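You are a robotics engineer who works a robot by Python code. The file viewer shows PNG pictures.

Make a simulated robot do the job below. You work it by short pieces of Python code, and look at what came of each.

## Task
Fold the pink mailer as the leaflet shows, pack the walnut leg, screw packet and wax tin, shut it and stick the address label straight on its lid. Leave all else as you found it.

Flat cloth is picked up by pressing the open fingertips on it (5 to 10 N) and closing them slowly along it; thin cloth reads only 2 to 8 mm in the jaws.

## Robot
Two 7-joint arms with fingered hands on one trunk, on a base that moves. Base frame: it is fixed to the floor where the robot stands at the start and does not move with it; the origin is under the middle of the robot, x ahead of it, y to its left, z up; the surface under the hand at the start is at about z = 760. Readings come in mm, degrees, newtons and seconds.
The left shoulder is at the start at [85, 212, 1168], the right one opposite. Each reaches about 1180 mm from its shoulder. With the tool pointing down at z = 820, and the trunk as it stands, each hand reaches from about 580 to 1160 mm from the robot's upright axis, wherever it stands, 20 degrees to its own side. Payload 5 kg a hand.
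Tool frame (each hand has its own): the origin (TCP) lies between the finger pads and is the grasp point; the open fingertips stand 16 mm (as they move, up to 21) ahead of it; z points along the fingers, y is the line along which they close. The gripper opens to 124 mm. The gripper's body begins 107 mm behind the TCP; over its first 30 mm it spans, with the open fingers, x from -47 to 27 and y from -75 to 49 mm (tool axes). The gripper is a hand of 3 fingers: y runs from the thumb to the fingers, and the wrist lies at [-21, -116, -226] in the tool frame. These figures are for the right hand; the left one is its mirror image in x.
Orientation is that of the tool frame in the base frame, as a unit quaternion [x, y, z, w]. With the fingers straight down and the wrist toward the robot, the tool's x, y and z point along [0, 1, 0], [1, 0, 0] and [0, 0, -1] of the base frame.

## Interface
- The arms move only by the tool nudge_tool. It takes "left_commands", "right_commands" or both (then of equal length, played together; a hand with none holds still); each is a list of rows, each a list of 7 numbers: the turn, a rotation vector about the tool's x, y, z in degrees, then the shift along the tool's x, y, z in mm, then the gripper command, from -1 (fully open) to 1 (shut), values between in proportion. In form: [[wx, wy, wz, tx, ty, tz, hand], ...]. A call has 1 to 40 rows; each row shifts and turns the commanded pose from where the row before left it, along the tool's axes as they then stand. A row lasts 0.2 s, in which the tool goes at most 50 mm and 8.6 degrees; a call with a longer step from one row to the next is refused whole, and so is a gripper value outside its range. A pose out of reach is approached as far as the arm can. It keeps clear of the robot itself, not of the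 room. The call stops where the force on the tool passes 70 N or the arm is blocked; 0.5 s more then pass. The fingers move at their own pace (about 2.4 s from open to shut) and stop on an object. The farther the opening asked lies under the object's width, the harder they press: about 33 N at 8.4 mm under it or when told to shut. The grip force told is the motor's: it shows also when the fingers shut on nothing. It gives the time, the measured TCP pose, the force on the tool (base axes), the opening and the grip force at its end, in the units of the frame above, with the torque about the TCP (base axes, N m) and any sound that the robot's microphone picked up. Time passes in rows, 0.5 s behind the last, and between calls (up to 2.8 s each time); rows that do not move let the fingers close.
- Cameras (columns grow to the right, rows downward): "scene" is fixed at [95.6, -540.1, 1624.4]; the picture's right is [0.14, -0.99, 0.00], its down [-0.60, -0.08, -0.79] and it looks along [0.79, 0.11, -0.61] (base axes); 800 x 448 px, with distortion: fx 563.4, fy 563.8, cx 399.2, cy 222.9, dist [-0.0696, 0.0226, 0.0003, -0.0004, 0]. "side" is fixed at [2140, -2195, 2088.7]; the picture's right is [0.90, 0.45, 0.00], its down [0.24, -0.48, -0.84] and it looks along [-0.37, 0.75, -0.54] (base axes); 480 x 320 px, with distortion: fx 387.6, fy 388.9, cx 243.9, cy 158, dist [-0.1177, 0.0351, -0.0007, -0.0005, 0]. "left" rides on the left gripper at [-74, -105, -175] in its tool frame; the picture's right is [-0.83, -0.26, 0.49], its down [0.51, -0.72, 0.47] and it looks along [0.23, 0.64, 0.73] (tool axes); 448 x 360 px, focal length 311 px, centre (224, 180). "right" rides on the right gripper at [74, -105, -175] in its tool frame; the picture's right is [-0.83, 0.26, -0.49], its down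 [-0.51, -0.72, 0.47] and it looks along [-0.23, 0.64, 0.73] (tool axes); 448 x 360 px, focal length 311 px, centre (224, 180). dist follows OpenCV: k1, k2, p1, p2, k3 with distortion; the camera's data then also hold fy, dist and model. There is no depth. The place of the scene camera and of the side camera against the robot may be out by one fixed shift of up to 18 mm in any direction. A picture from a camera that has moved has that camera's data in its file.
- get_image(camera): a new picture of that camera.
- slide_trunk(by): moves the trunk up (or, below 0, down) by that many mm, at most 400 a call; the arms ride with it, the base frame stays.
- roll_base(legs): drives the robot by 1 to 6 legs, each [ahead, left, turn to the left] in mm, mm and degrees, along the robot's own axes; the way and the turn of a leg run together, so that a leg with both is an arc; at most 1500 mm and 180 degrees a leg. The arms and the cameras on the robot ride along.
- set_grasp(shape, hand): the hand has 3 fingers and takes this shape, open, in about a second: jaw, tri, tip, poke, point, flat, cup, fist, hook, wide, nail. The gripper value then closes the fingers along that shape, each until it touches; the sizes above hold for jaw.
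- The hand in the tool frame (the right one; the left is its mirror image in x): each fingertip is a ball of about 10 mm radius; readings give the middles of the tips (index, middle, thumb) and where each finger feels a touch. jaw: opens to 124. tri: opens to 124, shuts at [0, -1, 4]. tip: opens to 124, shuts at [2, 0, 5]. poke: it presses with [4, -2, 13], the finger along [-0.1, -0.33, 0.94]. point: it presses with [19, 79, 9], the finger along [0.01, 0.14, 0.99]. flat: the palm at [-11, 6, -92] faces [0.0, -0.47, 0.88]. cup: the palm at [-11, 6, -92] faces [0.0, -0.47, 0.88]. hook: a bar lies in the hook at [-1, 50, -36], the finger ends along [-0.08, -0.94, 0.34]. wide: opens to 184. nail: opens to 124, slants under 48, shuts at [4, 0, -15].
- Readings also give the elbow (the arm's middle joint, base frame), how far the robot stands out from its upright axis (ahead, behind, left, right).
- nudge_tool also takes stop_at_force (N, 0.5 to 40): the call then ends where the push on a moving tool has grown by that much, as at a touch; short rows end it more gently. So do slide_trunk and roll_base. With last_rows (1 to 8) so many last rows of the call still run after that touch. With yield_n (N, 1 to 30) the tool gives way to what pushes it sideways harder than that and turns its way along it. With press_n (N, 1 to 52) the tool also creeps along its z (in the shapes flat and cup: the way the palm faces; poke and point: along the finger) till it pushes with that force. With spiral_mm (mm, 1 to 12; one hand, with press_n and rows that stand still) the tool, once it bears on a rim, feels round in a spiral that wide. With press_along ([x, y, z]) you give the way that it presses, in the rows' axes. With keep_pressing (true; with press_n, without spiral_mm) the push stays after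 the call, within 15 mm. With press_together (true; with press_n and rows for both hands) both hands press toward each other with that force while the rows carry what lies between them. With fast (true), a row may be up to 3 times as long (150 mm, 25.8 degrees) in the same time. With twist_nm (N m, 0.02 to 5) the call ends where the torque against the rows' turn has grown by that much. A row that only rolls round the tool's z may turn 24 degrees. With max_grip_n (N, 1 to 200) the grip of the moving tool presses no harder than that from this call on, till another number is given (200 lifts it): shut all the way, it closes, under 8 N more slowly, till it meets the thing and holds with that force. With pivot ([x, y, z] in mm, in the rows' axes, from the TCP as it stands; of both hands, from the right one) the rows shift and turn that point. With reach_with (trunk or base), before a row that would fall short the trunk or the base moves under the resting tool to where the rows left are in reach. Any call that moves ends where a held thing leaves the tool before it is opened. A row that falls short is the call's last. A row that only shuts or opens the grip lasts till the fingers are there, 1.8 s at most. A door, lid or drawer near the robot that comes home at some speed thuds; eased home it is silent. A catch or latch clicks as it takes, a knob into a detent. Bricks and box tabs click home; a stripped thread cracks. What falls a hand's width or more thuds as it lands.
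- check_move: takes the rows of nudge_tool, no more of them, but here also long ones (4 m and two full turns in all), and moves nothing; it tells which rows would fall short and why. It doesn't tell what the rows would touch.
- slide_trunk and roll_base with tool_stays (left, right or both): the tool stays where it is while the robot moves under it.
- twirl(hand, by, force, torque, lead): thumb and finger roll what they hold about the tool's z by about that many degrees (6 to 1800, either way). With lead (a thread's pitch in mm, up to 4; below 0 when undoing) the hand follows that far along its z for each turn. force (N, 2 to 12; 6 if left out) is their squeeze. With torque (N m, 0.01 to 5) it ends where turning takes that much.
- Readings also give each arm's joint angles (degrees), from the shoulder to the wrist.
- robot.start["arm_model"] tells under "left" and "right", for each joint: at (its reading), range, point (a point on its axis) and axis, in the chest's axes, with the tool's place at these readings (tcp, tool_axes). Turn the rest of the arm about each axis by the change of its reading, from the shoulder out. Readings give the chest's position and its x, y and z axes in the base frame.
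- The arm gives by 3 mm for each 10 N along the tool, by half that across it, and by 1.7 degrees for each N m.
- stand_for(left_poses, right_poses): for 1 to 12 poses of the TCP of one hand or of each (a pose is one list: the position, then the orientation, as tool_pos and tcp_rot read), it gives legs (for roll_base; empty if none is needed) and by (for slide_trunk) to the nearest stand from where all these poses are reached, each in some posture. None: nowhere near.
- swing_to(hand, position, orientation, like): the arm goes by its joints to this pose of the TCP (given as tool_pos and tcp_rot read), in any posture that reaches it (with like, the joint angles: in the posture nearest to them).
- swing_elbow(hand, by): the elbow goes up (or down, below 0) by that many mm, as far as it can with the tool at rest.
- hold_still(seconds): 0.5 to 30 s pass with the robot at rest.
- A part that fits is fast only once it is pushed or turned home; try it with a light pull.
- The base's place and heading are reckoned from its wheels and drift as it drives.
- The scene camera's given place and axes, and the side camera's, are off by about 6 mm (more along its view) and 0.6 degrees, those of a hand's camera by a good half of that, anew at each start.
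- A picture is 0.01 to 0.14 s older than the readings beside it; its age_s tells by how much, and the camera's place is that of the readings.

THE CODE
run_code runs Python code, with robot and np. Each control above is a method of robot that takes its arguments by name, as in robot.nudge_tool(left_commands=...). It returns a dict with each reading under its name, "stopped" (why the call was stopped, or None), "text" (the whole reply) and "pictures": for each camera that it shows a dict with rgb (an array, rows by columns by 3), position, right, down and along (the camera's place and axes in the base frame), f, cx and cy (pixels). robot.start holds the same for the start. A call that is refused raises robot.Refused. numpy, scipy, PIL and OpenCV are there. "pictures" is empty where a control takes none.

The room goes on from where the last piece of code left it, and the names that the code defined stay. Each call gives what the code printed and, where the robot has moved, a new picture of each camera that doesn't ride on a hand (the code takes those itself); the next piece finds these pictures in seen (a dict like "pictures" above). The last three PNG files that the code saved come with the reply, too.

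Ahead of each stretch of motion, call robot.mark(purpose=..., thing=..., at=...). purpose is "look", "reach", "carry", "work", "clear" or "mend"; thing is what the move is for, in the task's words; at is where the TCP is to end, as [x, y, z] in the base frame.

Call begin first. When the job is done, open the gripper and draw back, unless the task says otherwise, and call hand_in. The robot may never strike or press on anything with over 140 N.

Request:
begin()

```text
The code runs in /workdir/runs/start0.
time: 0.0
left_tool_pos: [616.8, 315.9, 980.7]
left_tcp_rot: [0.708, 0.707, 0.0, 0.0]
left_ft_force: [0.2, -0.4, 0.0]
left_ft_torque: [0.0, 0.0, 0.0]
left_gripper_width: 123.7
left_grip_force: 0.1
left_shape: jaw
left_fingertips: [[-9.2, 71.8, 4.4], [15.8, 71.2, 3.9], [0.2, -72.5, 1.8]]
left_joint angles: [60.2, 37.1, 0.2, 132.5, 41.2, -115.0, 26.6]
left_elbow: [297.4, 499.7, 850.9]
right_tool_pos: [631.3, -237.7, 880.4]
right_tcp_rot: [0.707, 0.707, 0.0, 0.0]
right_ft_force: [1.1, -0.2, 0.9]
right_ft_torque: [-0.01, 0.01, 0.02]
right_gripper_width: 123.6
right_grip_force: 0.0
right_shape: jaw
right_fingertips: [[8.8, 71.0, 4.2], [-16.7, 72.2, 5.0], [-0.2, -71.5, 2.1]]
right_joint angles: [51.9, 24.5, -6.2, 132.4, 22.6, -109.9, 22.0]
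right_elbow: [264.3, -407.5, 768.6]
trunk travel left (down, up): [-362.0, 202.0]
robot x, y, heading: [-3.1, -2.2, 0.0]
stands out: [727.0, 282.0, 592.0, 489.0]
chest position: [68.3, -0.6, 1178.8]
chest axes: [[0.8484, 0.0, -0.5293], [0.0, 1.0, 0.0], [0.5293, 0.0, 0.8484]]
at 0 s; pictures: scene, side
```

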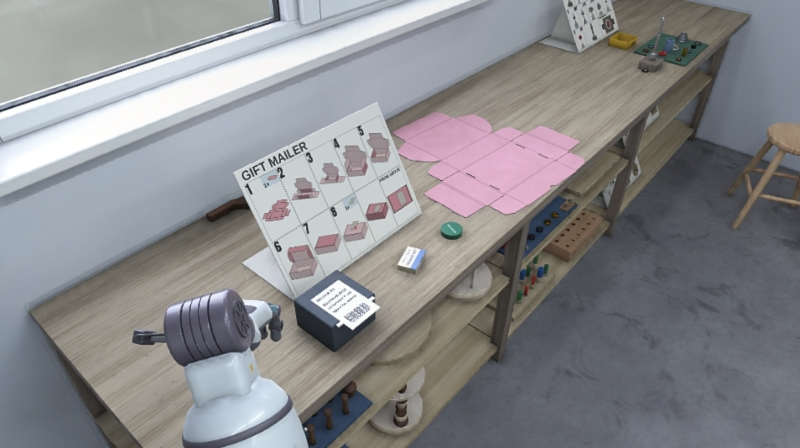

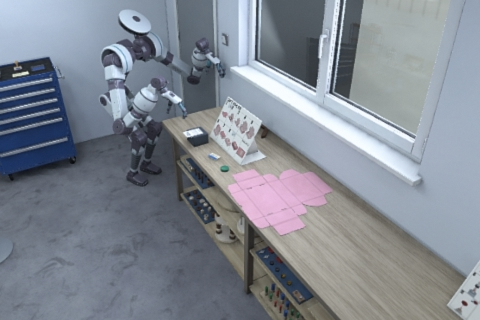

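```python
import numpy as np, cv2, os
from PIL import Image
print(robot.start.keys())
P=robot.start['pictures']
for k,v in P.items():
    print(k,{a:(b if a!='rgb' else b.shape) for a,b in v.items()})
def save(img,name,box=None,s=1):
    a=img['rgb'] if isinstance(img,dict) else img
    if box is not None:
        a=a[box[1]:box[3],box[0]:box[2]]
    a=cv2.resize(np.ascontiguousarray(a),None,fx=s,fy=s,interpolation=cv2.INTER_CUBIC)
    Image.fromarray(a).save(name)
sc=robot.get_image(camera='scene')
print(sc.keys())
print(sc['text'])
save(P['scene'],'a.png',(220,90,440,310),5)
save(P['scene'],'b.png',(380,90,600,280),5)
save(P['side'],'c.png',(150,80,350,250),5)
print(robot.start['arm_model'])
```

```text
dict_keys(['stopped', 'text', 'time', 'left_tool_pos', 'left_tcp_rot', 'left_ft_force', 'left_ft_torque', 'left_gripper_width', 'left_grip_force', 'left_shape', 'left_fingertips', 'left_joint angles', 'left_elbow', 'right_tool_pos', 'right_tcp_rot', 'right_ft_force', 'right_ft_torque', 'right_gripper_width', 'right_grip_force', 'right_shape', 'right_fingertips', 'right_joint angles', 'right_elbow', 'trunk travel left (down, up)', 'robot x, y, heading', 'stands out', 'chest position', 'chest axes', 'pictures', 'arm_model'])
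scene {'position': array([  95.6, -540.1, 1624.4]), 'right': array([ 0.1384, -0.9904,  0.    ]), 'down': array([-0.6024, -0.0842, -0.7937]), 'along': array([ 0.7861,  0.1098, -0.6083]), 'f': 563.4, 'cx': 399.2, 'cy': 222.9, 'fy': 563.8, 'dist': array([-0.0696,  0.0226,  0.0003, -0.0004,  0.    ]), 'model': 'radial', 'age_s': 0.062, 'rgb': (448, 800, 3)}
right {'position': array([ 526.6, -164.7, 1054.5]), 'right': array([ 0.2634, -0.8298,  0.4919]), 'down': array([-0.7222, -0.5077, -0.4698]), 'along': array([ 0.6396, -0.2315, -0.733 ]), 'f': 311.4, 'cx': 224.0, 'cy': 180.0, 'age_s': 0.044, 'rgb': (360, 448, 3)}
left {'position': array([ 511.5,  241.2, 1156. ]), 'right': array([-0.2622, -0.8305, -0.4914]), 'down': array([-0.7214,  0.5069, -0.4718]), 'along': array([ 0.6409,  0.2308, -0.7321]), 'f': 311.4, 'cx': 224.0, 'cy': 180.0, 'age_s': 0.035, 'rgb': (360, 448, 3)}
side {'position': array([ 2140. , -2195. ,  2088.7]), 'right': array([0.8952, 0.4456, 0.    ]), 'down': array([ 0.241 , -0.4842, -0.8411]), 'along': array([-0.3748,  0.753 , -0.5409]), 'f': 387.6, 'cx': 243.9, 'cy': 158.0, 'fy': 388.9, 'dist': array([-0.1177,  0.0351, -0.0007, -0.0005,  0.    ]), 'model': 'radial', 'age_s': 0.112, 'rgb': (320, 480, 3)}
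dict_keys(['stopped', 'text', 'taken', 'pictures'])
taken
{'left': {'at': [60.18, 37.11, 0.21, 132.55, 41.19, -114.98, 26.6], 'range': [[-66.0, 170.0], [-23.0, 147.0], [-147.0, 147.0], [2.0, 144.0], [-164.0, 164.0], [-115.0, 115.0], [-172.0, 172.0]], 'point': [[20.0, 127.9, 0.0], [20.0, 211.7, 0.0], [119.3, 298.3, -56.9], [368.8, 500.5, -158.5], [384.6, 459.2, -19.6], [353.7, 337.3, 253.1], [405.0, 337.3, 233.4]], 'axis': [[0.0, -1.0, 0.0], [0.4973, 0.0, 0.8676], [-0.6919, -0.6034, 0.3965], [0.5254, -0.7974, -0.2968], [0.1029, 0.4058, -0.9081], [-0.161, -0.8942, -0.4178], [-0.9332, 0.0001, 0.3593]], 'slides': [False, False, False, False, False, False, False], 'tcp': [571.2, 316.0, 123.0], 'tool_axes': [[0.0001, 1.0, 0.0], [0.8486, 0.0, 0.529], [0.529, -0.0001, -0.8486]]}, 'right': {'at': [51.87, 24.47, -6.18, 132.44, 22.65, -109.89, 21.99], 'range': [[-66.0, 170.0], [-23.0, 147.0], [-147.0, 147.0], [2.0, 144.0], [-164.0, 164.0], [-115.0, 115.0], [-172.0, 172.0]], 'point': [[20.0, -128.0, 0.0], [20.0, -211.7, 0.0], [122.7, -271.2, -80.7], [385.8, -406.4, -241.8], [419.9, -365.3, -106.1], [418.7, -259.6, 175.0], [470.0, -259.6, 155.2]], 'axis': [[0.0, -1.0, 0.0], [-0.6175, 0.0, -0.7866], [0.7159, -0.4143, -0.562], [-0.2574, -0.9049, 0.339], [-0.0041, 0.3519, 0.936], [0.1345, -0.9273, 0.3492], [0.9332, 0.0, -0.3595]], 'slides': [False, False, False, False, False, False, False], 'tcp': [636.2, -238.3, 44.8], 'tool_axes': [[0.0001, 1.0, 0.0002], [0.8487, -0.0002, 0.5289], [0.5289, 0.0001, -0.8487]]}}
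at 0 s; pictures: a.png, b.png, c.png
```

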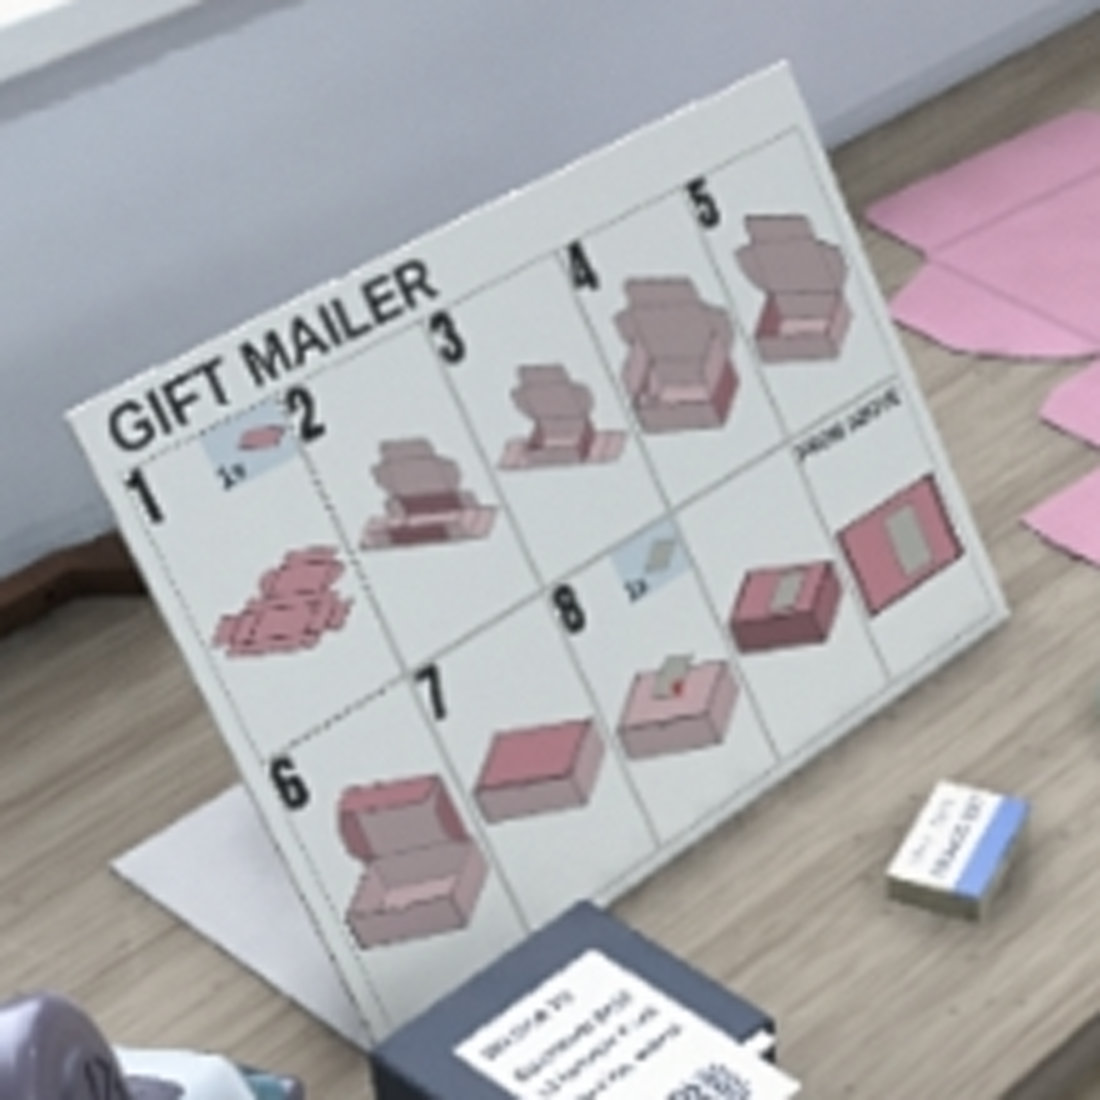

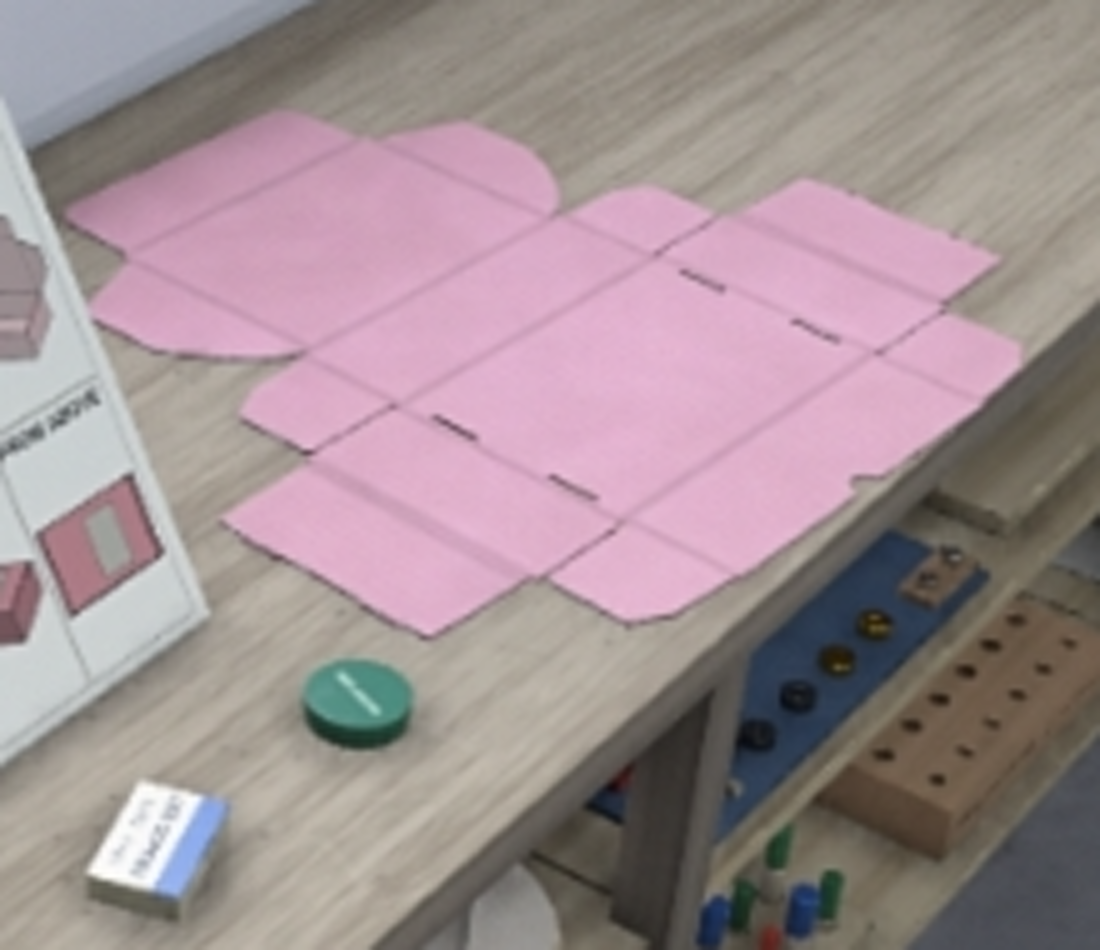

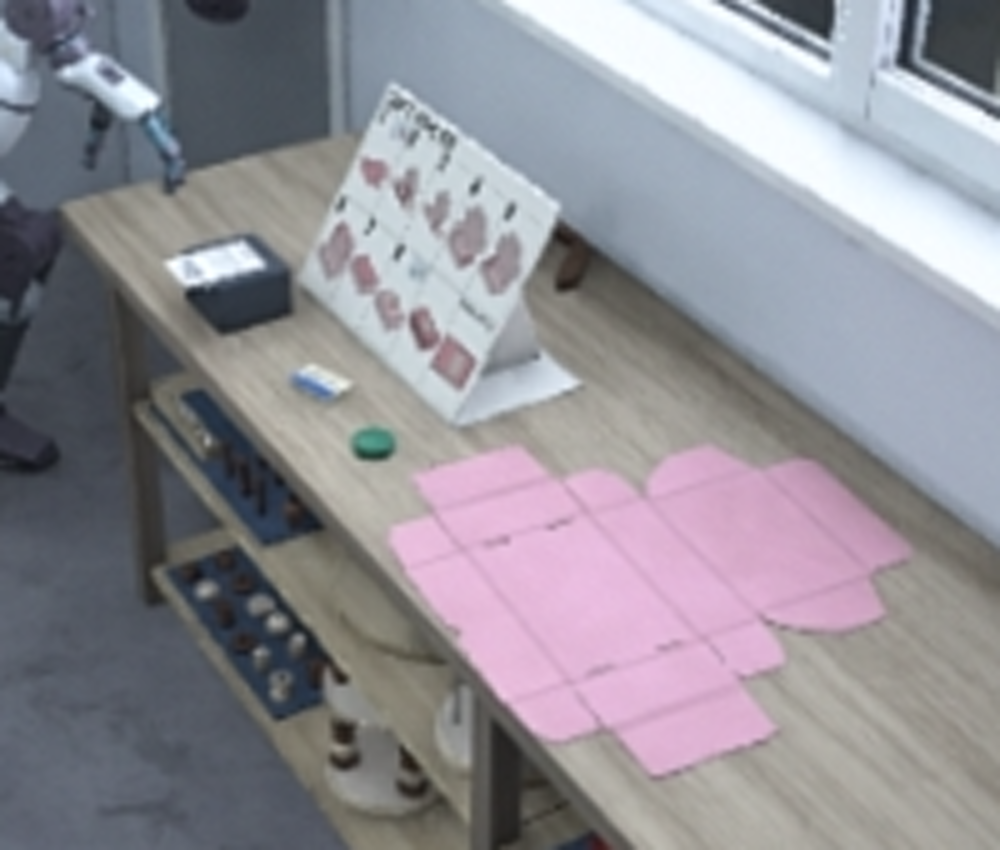

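```python
def Rm(c): return np.array([c['right'],c['down'],c['along']],float)
def proj(c,X):
    X=np.atleast_2d(np.array(X,float))
    Y=(X-np.array(c['position']))@Rm(c).T
    x=Y[:,0]/Y[:,2]; y=Y[:,1]/Y[:,2]
    if 'dist' in c and c['dist'] is not None:
        k1,k2,p1,p2,k3=c['dist']; r2=x*x+y*y
        d=1+k1*r2+k2*r2*r2+k3*r2**3
        x,y=x*d+2*p1*x*y+p2*(r2+2*x*x), y*d+p1*(r2+2*y*y)+2*p2*x*y
    return np.stack([c['f']*x+c['cx'],c.get('fy',c['f'])*y+c['cy']],1)
def ray(c,uv):
    uv=np.atleast_2d(np.array(uv,float))
    K=np.array([[c['f'],0,c['cx']],[0,c.get('fy',c['f']),c['cy']],[0,0,1]])
    d=np.array(c['dist'],float) if 'dist' in c else np.zeros(5)
    n=cv2.undistortPoints(uv.reshape(-1,1,2),K,d).reshape(-1,2)
    v=np.c_[n,np.ones(len(n))]@Rm(c)
    return v/np.linalg.norm(v,axis=1,keepdims=True)
def onz(c,uv,z=760):
    v=ray(c,uv); p=np.array(c['position'])
    return p+v*((z-p[2])/v[:,2])[:,None]
def tri(*obs):
    A=np.zeros((3,3));b=np.zeros(3)
    for c,uv in obs:
        v=ray(c,uv)[0];M=np.eye(3)-np.outer(v,v);A+=M;b+=M@np.array(c['position'])
    X=np.linalg.solve(A,b)
    return X,[float(np.linalg.norm(np.cross(X-np.array(c['position']),ray(c,uv)[0]))) for c,uv in obs]
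def rect(c,o,ex,ey,w,h,s=1):
    # image: col along ex, row along ey
    u,v=np.meshgrid(np.arange(int(w*s))/s,np.arange(int(h*s))/s)
    X=np.array(o,float)+u.reshape(-1,1)*np.array(ex,float)+v.reshape(-1,1)*np.array(ey,float)
    uv=proj(c,X).astype(np.float32).reshape(u.shape+(2,))
    return cv2.remap(np.ascontiguousarray(c['rgb']),uv[...,0],uv[...,1],cv2.INTER_CUBIC)
S0=P['scene'];D0=P['side']
def top(c,x0,x1,y0,y1,z=760,s=1,grid=100):
    im=rect(c,[x0,y1,z],[1,0,0],[0,-1,0],x1-x0,y1-y0,s).copy()
    for x in range(int(np.ceil(x0/grid)*grid),x1,grid):
        cv2.line(im,(int((x-x0)*s),0),(int((x-x0)*s),8),(255,0,0),1);cv2.putText(im,str(x),(int((x-x0)*s)-12,20),0,0.35,(255,0,0))
        for y in range(int(np.ceil(y0/grid)*grid),y1,grid):
            cv2.circle(im,(int((x-x0)*s),int((y1-y)*s)),1,(255,0,0),-1)
    for y in range(int(np.ceil(y0/grid)*grid),y1,grid):
        cv2.putText(im,str(y),(0,int((y1-y)*s)+4),0,0.35,(255,0,0))
    return im
Image.fromarray(top(S0,400,2200,-1200,500,s=0.6)).save('a.png')
Image.fromarray(top(D0,400,2200,-1200,500,s=0.6)).save('b.png')
save(P['right'],'r.png',None,2);save(P['left'],'l.png',None,2)
Image.fromarray(np.hstack([np.array(Image.open('l.png')),np.array(Image.open('r.png'))])).save('c.png')
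os.remove('l.png');os.remove('r.png')
```

```text
at 0 s; pictures: a.png, b.png, c.png
```

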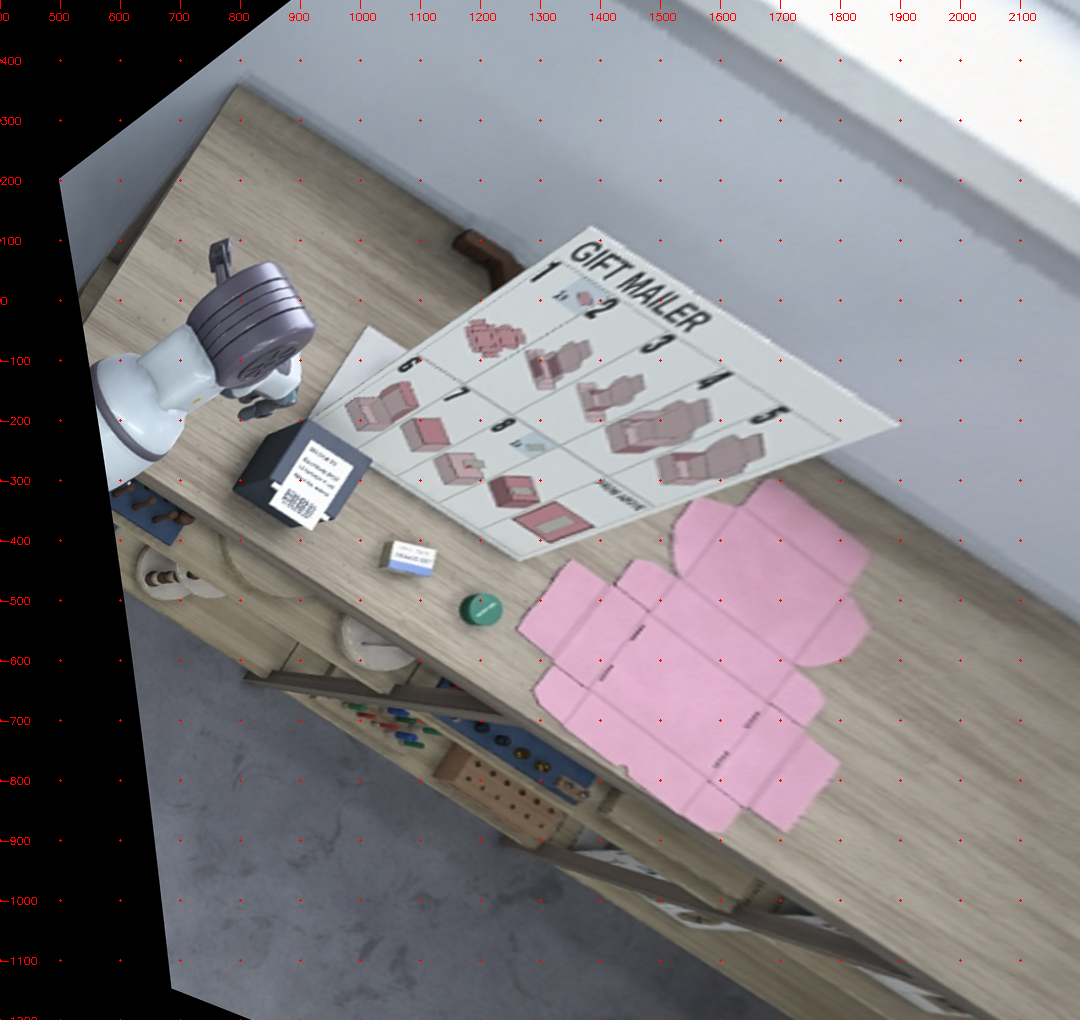

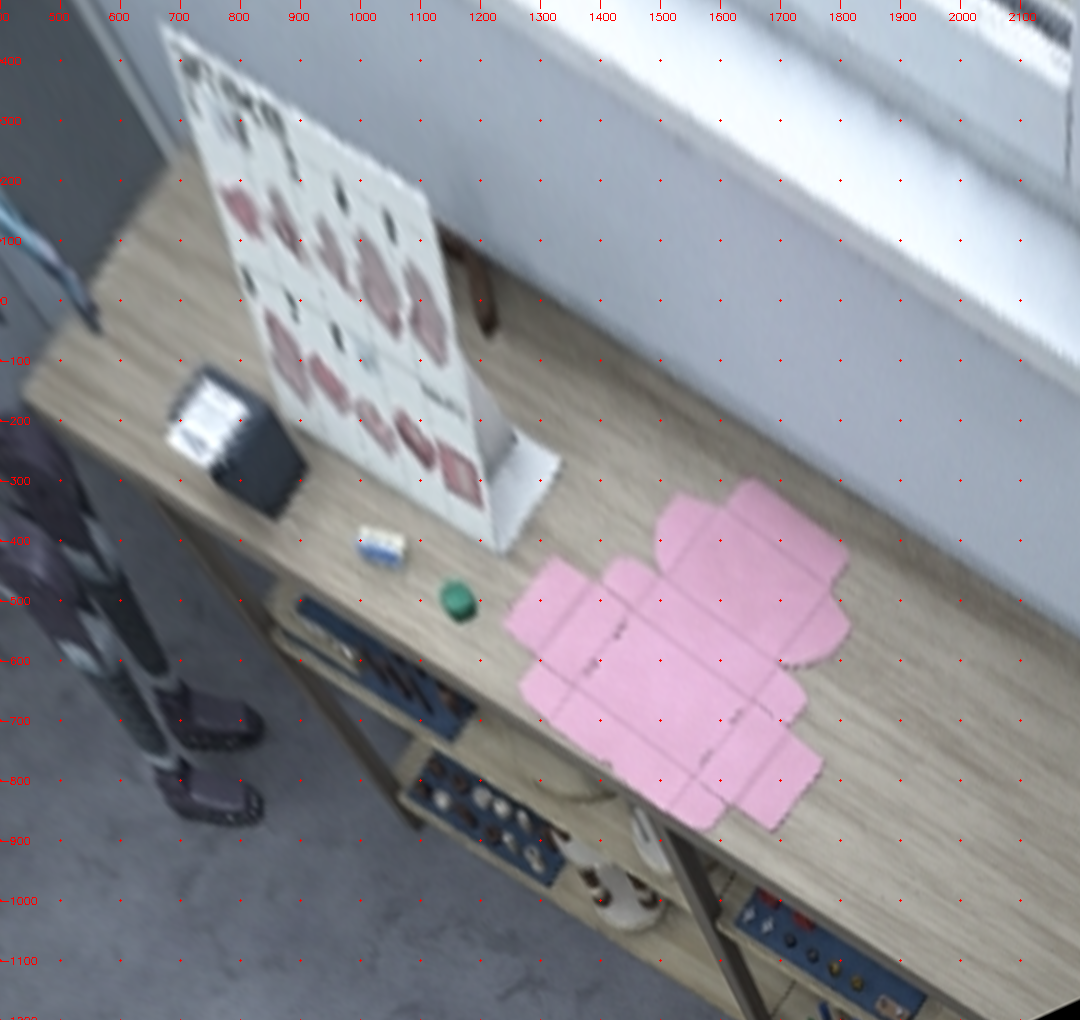

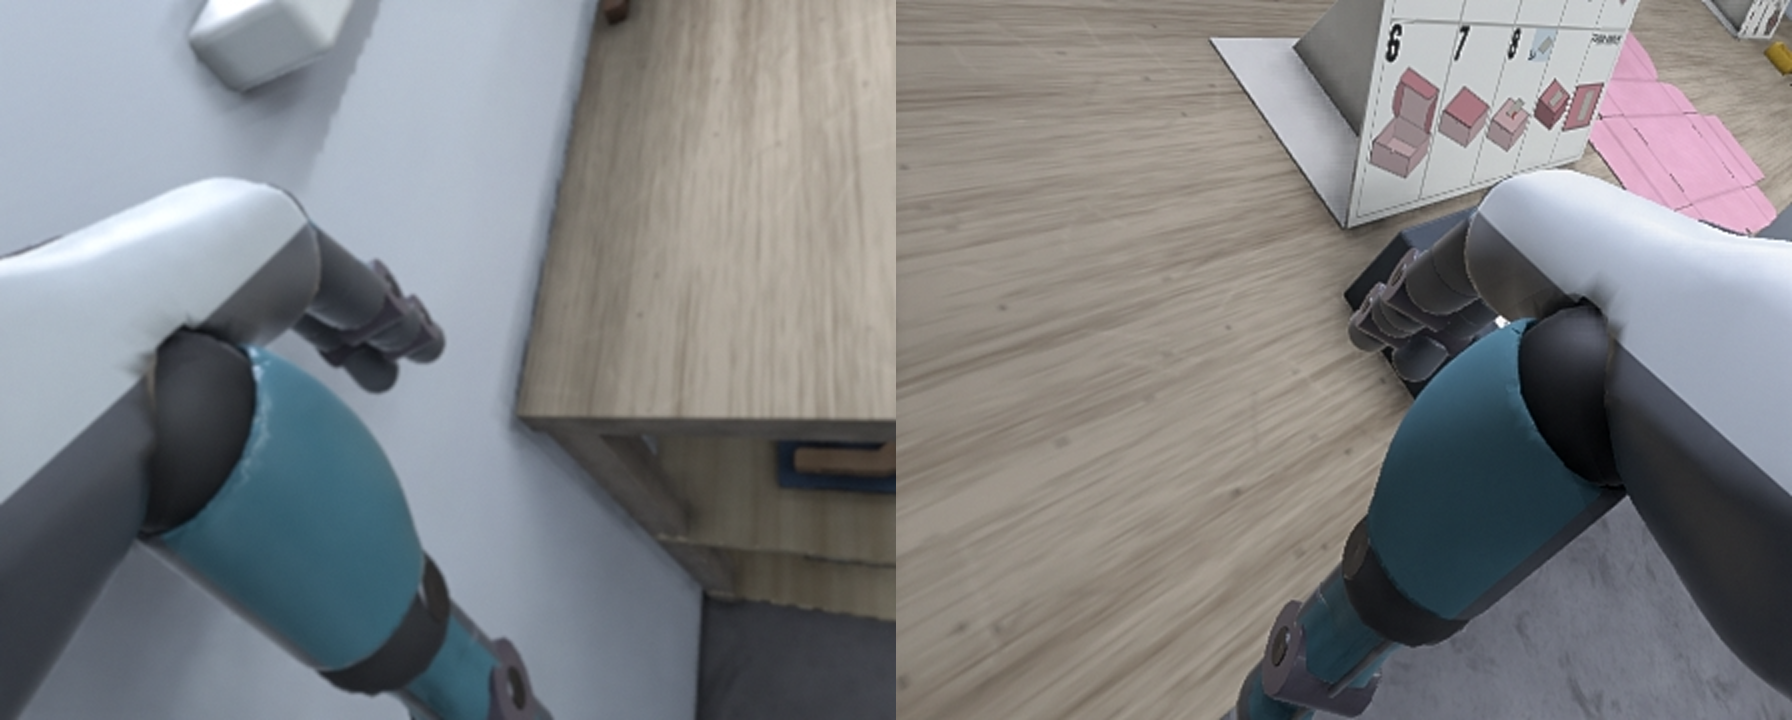

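```python
src=np.float32([[67/5+220,412/5+90],[787/5+220,60/5+90],[1012/5+220,615/5+90],[375/5+220,1045/5+90]])-0.4
dst=np.float32([[0,0],[1600,0],[1600,1100],[0,1100]])
H=cv2.getPerspectiveTransform(src,dst)
Image.fromarray(cv2.warpPerspective(S0['rgb'],H,(1600,1100),flags=cv2.INTER_LANCZOS4)).save('a.png')
th=np.radians(-32.5)
U=np.array([np.cos(th),np.sin(th),0]);V=np.array([-np.sin(th),np.cos(th),0]);Z=np.array([0,0,1.])
def topb(c,u0,u1,v0,v1,z=760,s=1,grid=50):
    im=rect(c,U*u0+V*v1+Z*z,U,-V,u1-u0,v1-v0,s).copy()
    for x in range(int(np.ceil(u0/grid)*grid),u1,grid):
        cv2.putText(im,str(x),(int((x-u0)*s)-12,12),0,0.35,(255,0,0))
        for y in range(int(np.ceil(v0/grid)*grid),v1,grid):
            cv2.circle(im,(int((x-u0)*s),int((v1-y)*s)),1,(255,0,0),-1)
    for y in range(int(np.ceil(v0/grid)*grid),v1,grid):
        cv2.putText(im,str(y),(0,int((v1-y)*s)+4),0,0.35,(255,0,0))
    return im
Image.fromarray(topb(S0,1250,2000,50,750,s=1.6)).save('b.png')
Image.fromarray(topb(D0,1250,2000,50,750,s=1.6)).save('c.png')
```

```text
at 0 s; pictures: a.png, b.png, c.png
```

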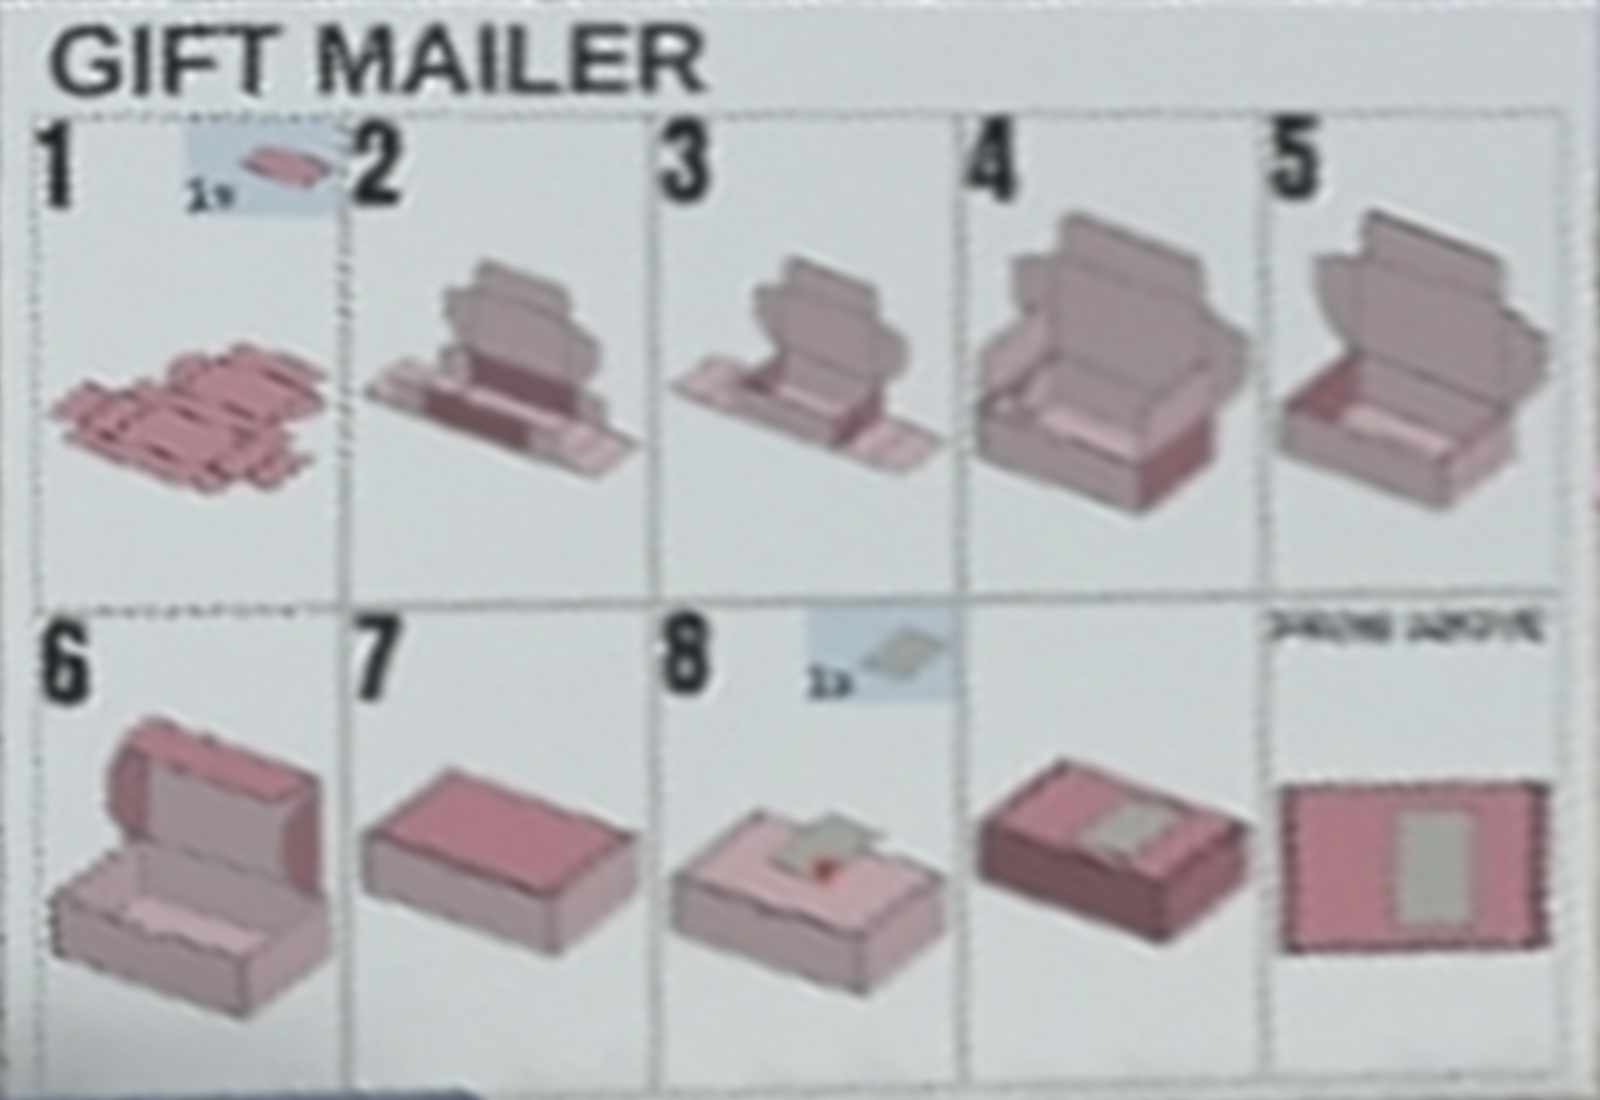

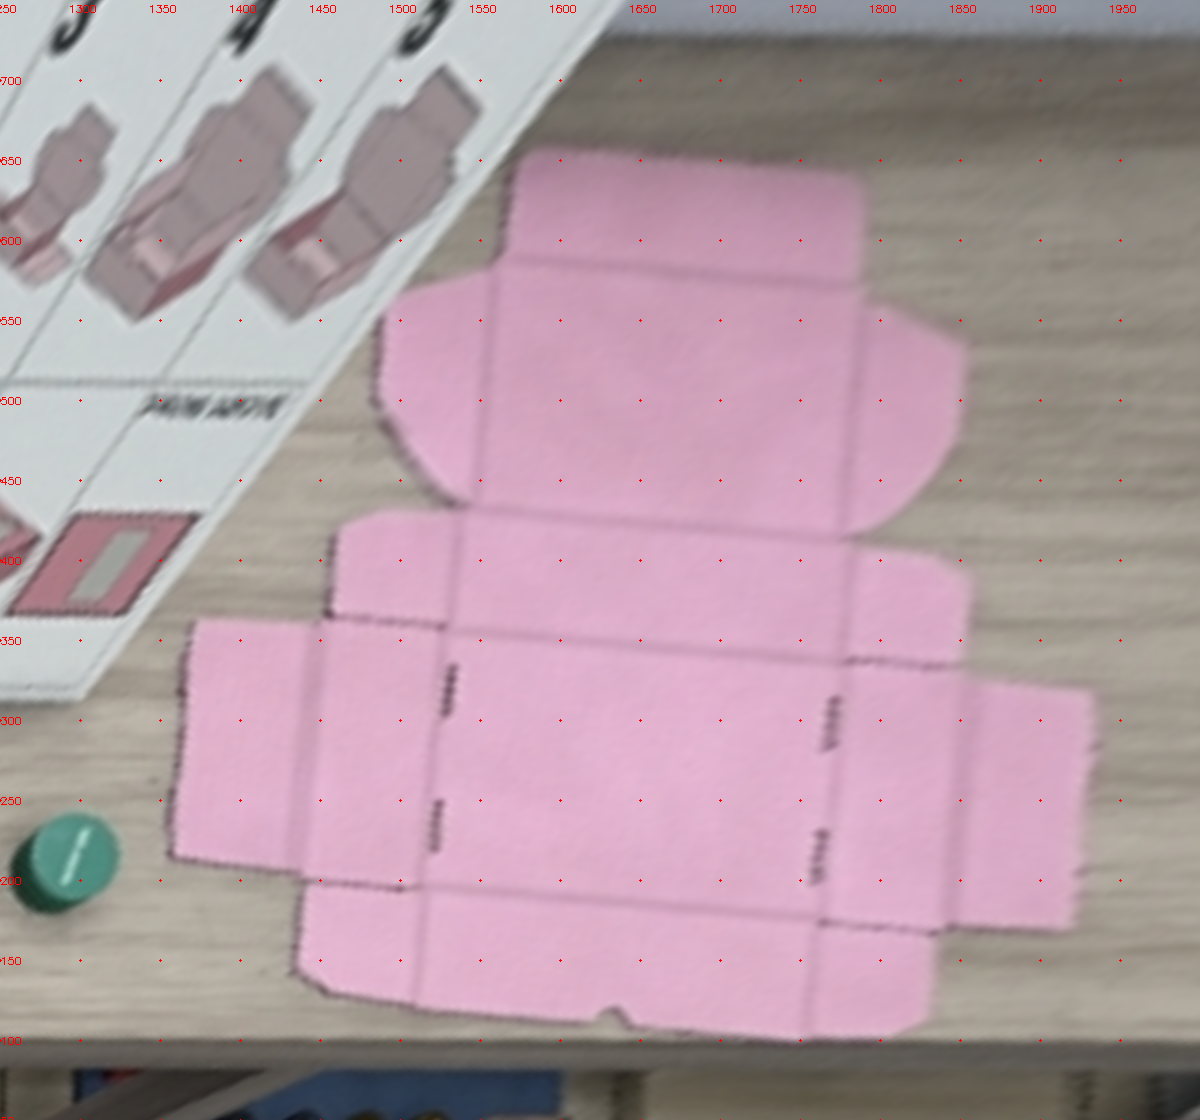

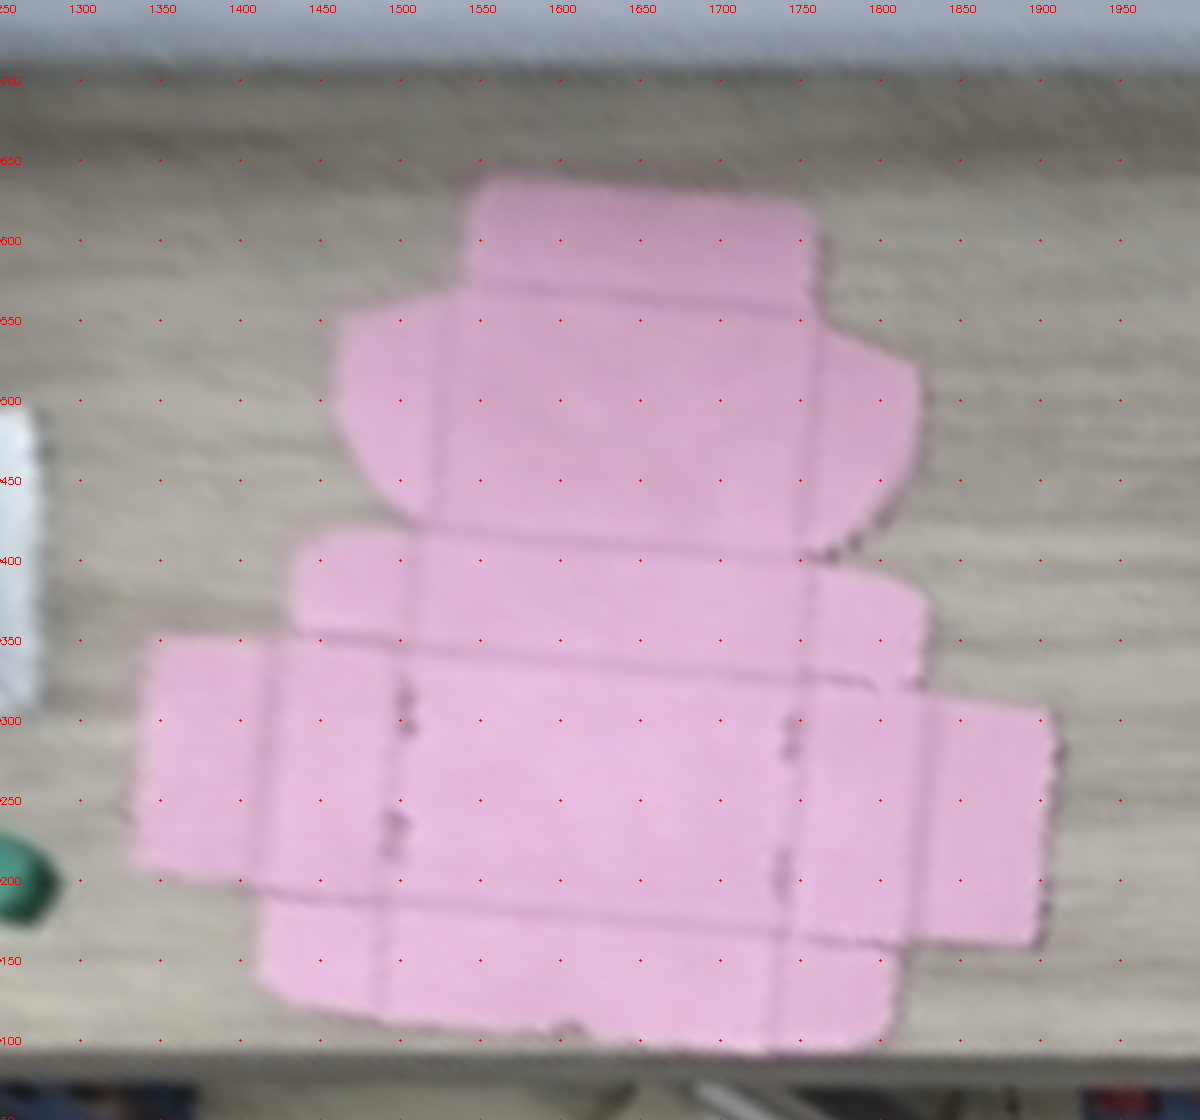

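```python
def B(X): 
    X=np.array(X,float); return np.stack([X@U,X@V,X[...,2]],-1)
def lineVZ(c1,uv1,c2,uv2):
    A=[];b=[]
    for c,uv in ((c1,uv1),(c2,uv2)):
        r=B(ray(c,uv)[0]);p=B(c['position'])
        n=np.array([r[2],-r[1]]);A.append(n);b.append(n@p[1:])
    return np.linalg.solve(A,b)
save(S0,'a.png',(0,0,400,360),3)
save(D0,'b.png',(140,20,480,260),3.5)
print('bench front top edge',lineVZ(S0,(520,220),D0,(225,205)))
print('leaflet top L',*(lambda t:(B(t[0]),t[1]))(tri((S0,(233,172)),(D0,(228,96.5)))))
print('leaflet top R',*(lambda t:(B(t[0]),t[1]))(tri((S0,(377,102)),(D0,(262,120.5)))))
print('leaflet bot R',*(lambda t:(B(t[0]),t[1]))(tri((S0,(422,213)),(D0,(241.5,164.5)))))
from scipy.spatial.transform import Rotation as Rot
AM=robot.start['arm_model']
def fk_chest(h,q,full=False):
    m=AM[h];R=np.eye(3);t=np.zeros(3);pts=[];axs=[]
    for i in range(7):
        a=np.array(m['axis'][i]);a=a/np.linalg.norm(a);p=np.array(m['point'][i])
        pts.append(R@p+t);axs.append(R@a)
        Ri=Rot.from_rotvec(a*np.radians(q[i]-m['at'][i])).as_matrix()
        t=R@(p-Ri@p)+t;R=R@Ri
    p=R@np.array(m['tcp'])+t;Rt=R@np.array(m['tool_axes']).T
    return (p,Rt,np.array(pts),np.array(axs)) if full else (p,Rt)
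st=robot.start
Cp=np.array(st['chest position']);Cr=np.array(st['chest axes']).T
for h in('left','right'):
    p,R,pts,axs=fk_chest(h,st[h+'_joint angles'],True)
    print(h,Cp+Cr@p,(Cr@R).round(2));print((Cp+pts@Cr.T).round(0))
    print('in tool',((pts-p)@R).round(0)[4:],(axs@R).round(2)[4:])
```

```text
bench front top edge [-1219.60929319  3018.94249162]
leaflet top L [ 869.26546023  448.03321135 1033.48517209] [2.1902538673685417, 2.1902538673685346]
leaflet top R [1285.16931145  445.83542446 1034.68555276] [0.4907745267909365, 0.4907745267911013]
leaflet bot R [1286.87529325  301.7405967   772.41643324] [1.4760415926072916, 1.4760415926073651]
left [618.16651366 315.46253008 980.71555699] [[-0.  1. -0.]
 [ 1.  0. -0.]
 [-0. -0. -1.]]
[[  85.  127. 1168.]
 [  85.  211. 1168.]
 [ 139.  298. 1067.]
 [ 297.  500.  849.]
 [ 384.  459.  959.]
 [ 503.  337. 1206.]
 [ 536.  337. 1162.]]
in tool [[ 143. -234.   22.]
 [  21. -116. -225.]
 [  21.  -83. -182.]] [[ 0.41 -0.39  0.83]
 [-0.89 -0.36  0.27]
 [ 0.   -0.6  -0.8 ]]
right [ 632.047974   -239.30413067  880.07425982] [[ 0.  1. -0.]
 [ 1. -0. -0.]
 [-0. -0. -1.]]
[[  85. -129. 1168.]
 [  85. -212. 1168.]
 [ 130. -272. 1045.]
 [ 268. -407.  770.]
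 [ 369. -366.  867.]
 [ 516. -260. 1106.]
 [ 549. -260. 1062.]]
in tool [[-127. -263.   14.]
 [ -21. -116. -226.]
 [ -21.  -83. -182.]] [[ 0.35  0.49 -0.8 ]
 [-0.93  0.3  -0.23]
 [ 0.    0.6   0.8 ]]
at 0 s; pictures: a.png, b.png
```

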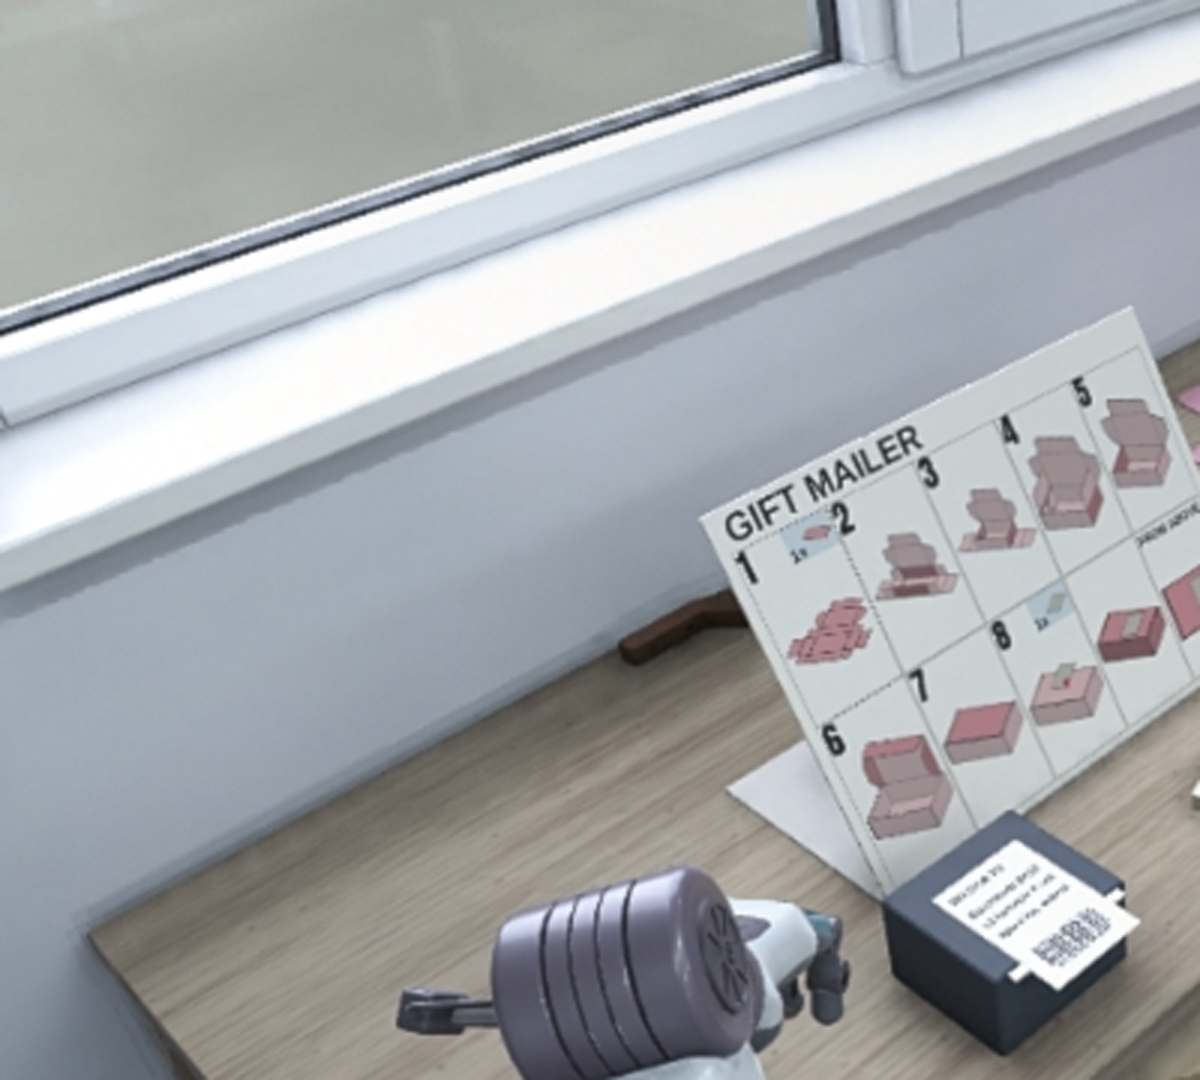

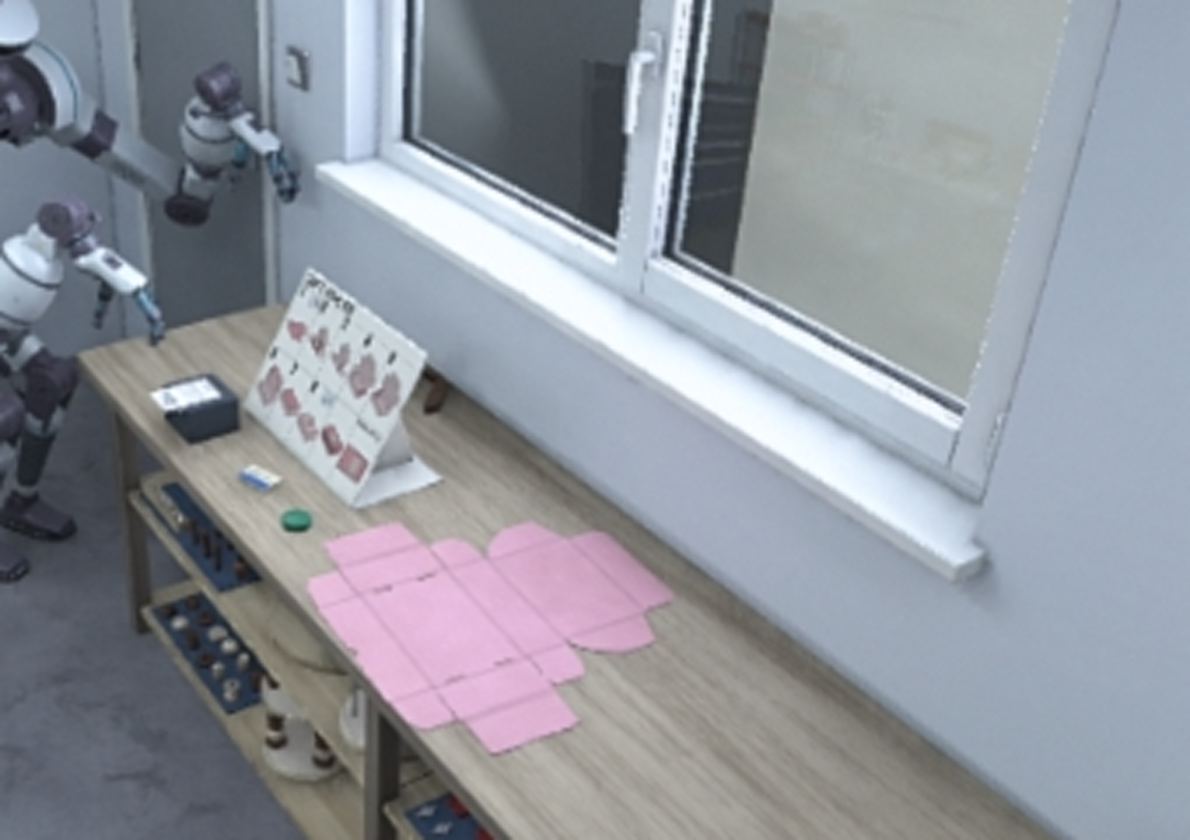

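```python
def W(u,v,z=0): return U*u+V*v+Z*z
im=cv2.resize(D0['rgb'],None,fx=2.5,fy=2.5,interpolation=cv2.INTER_CUBIC).copy()
for (u,v) in [(0,0),(175,-240),(350,-483),(675,-560),(1000,-480),(1576,-456)]:
    for r,col in((300,(255,255,0)),(600,(0,255,0))):
        pts=np.array([W(u+r*np.cos(a),v+r*np.sin(a),0) for a in np.linspace(0,6.283,40)])
        cv2.polylines(im,[(proj(D0,pts)*2.5).astype(np.int32)],True,col,1)
Image.fromarray(im).save('a.png')
print(B(onz(D0,(5,250),0)),B(onz(D0,(75,160),0)),B(np.array(S0['position'])))
print('sill',lineVZ(S0,(10,181),D0,(412,184)))
print('leg ends',B(onz(S0,[(209,216)],785)),B(onz(D0,[(263,136)],785)))
print('label',B(onz(S0,[(311,300),(337,280),(380,307),(353,330)],850)).round())
print('label tri',B(tri((S0,(353,330)),(D0,(183,133.5)))[0]),B(tri((S0,(337,280)),(D0,(198.5,128)))[0]))
```

```text
[[  369.78655029 -1231.32816897     0.        ]] [[-645.05794501 -507.25781218    0.        ]] [ 370.82374069 -404.14987733 1624.4       ]
sill [ 560.9591991  1138.16730946]
leg ends [[916.46973635 687.93248855 785.        ]] [[1077.42205252  598.14643346  785.        ]]
label [[845. 222. 850.]
 [916. 224. 850.]
 [917. 109. 850.]
 [842. 108. 850.]]
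label tri [849.21266562 113.20493945 837.35393216] [899.10696312 204.08445374 874.41461054]
at 0 s; pictures: a.png
```

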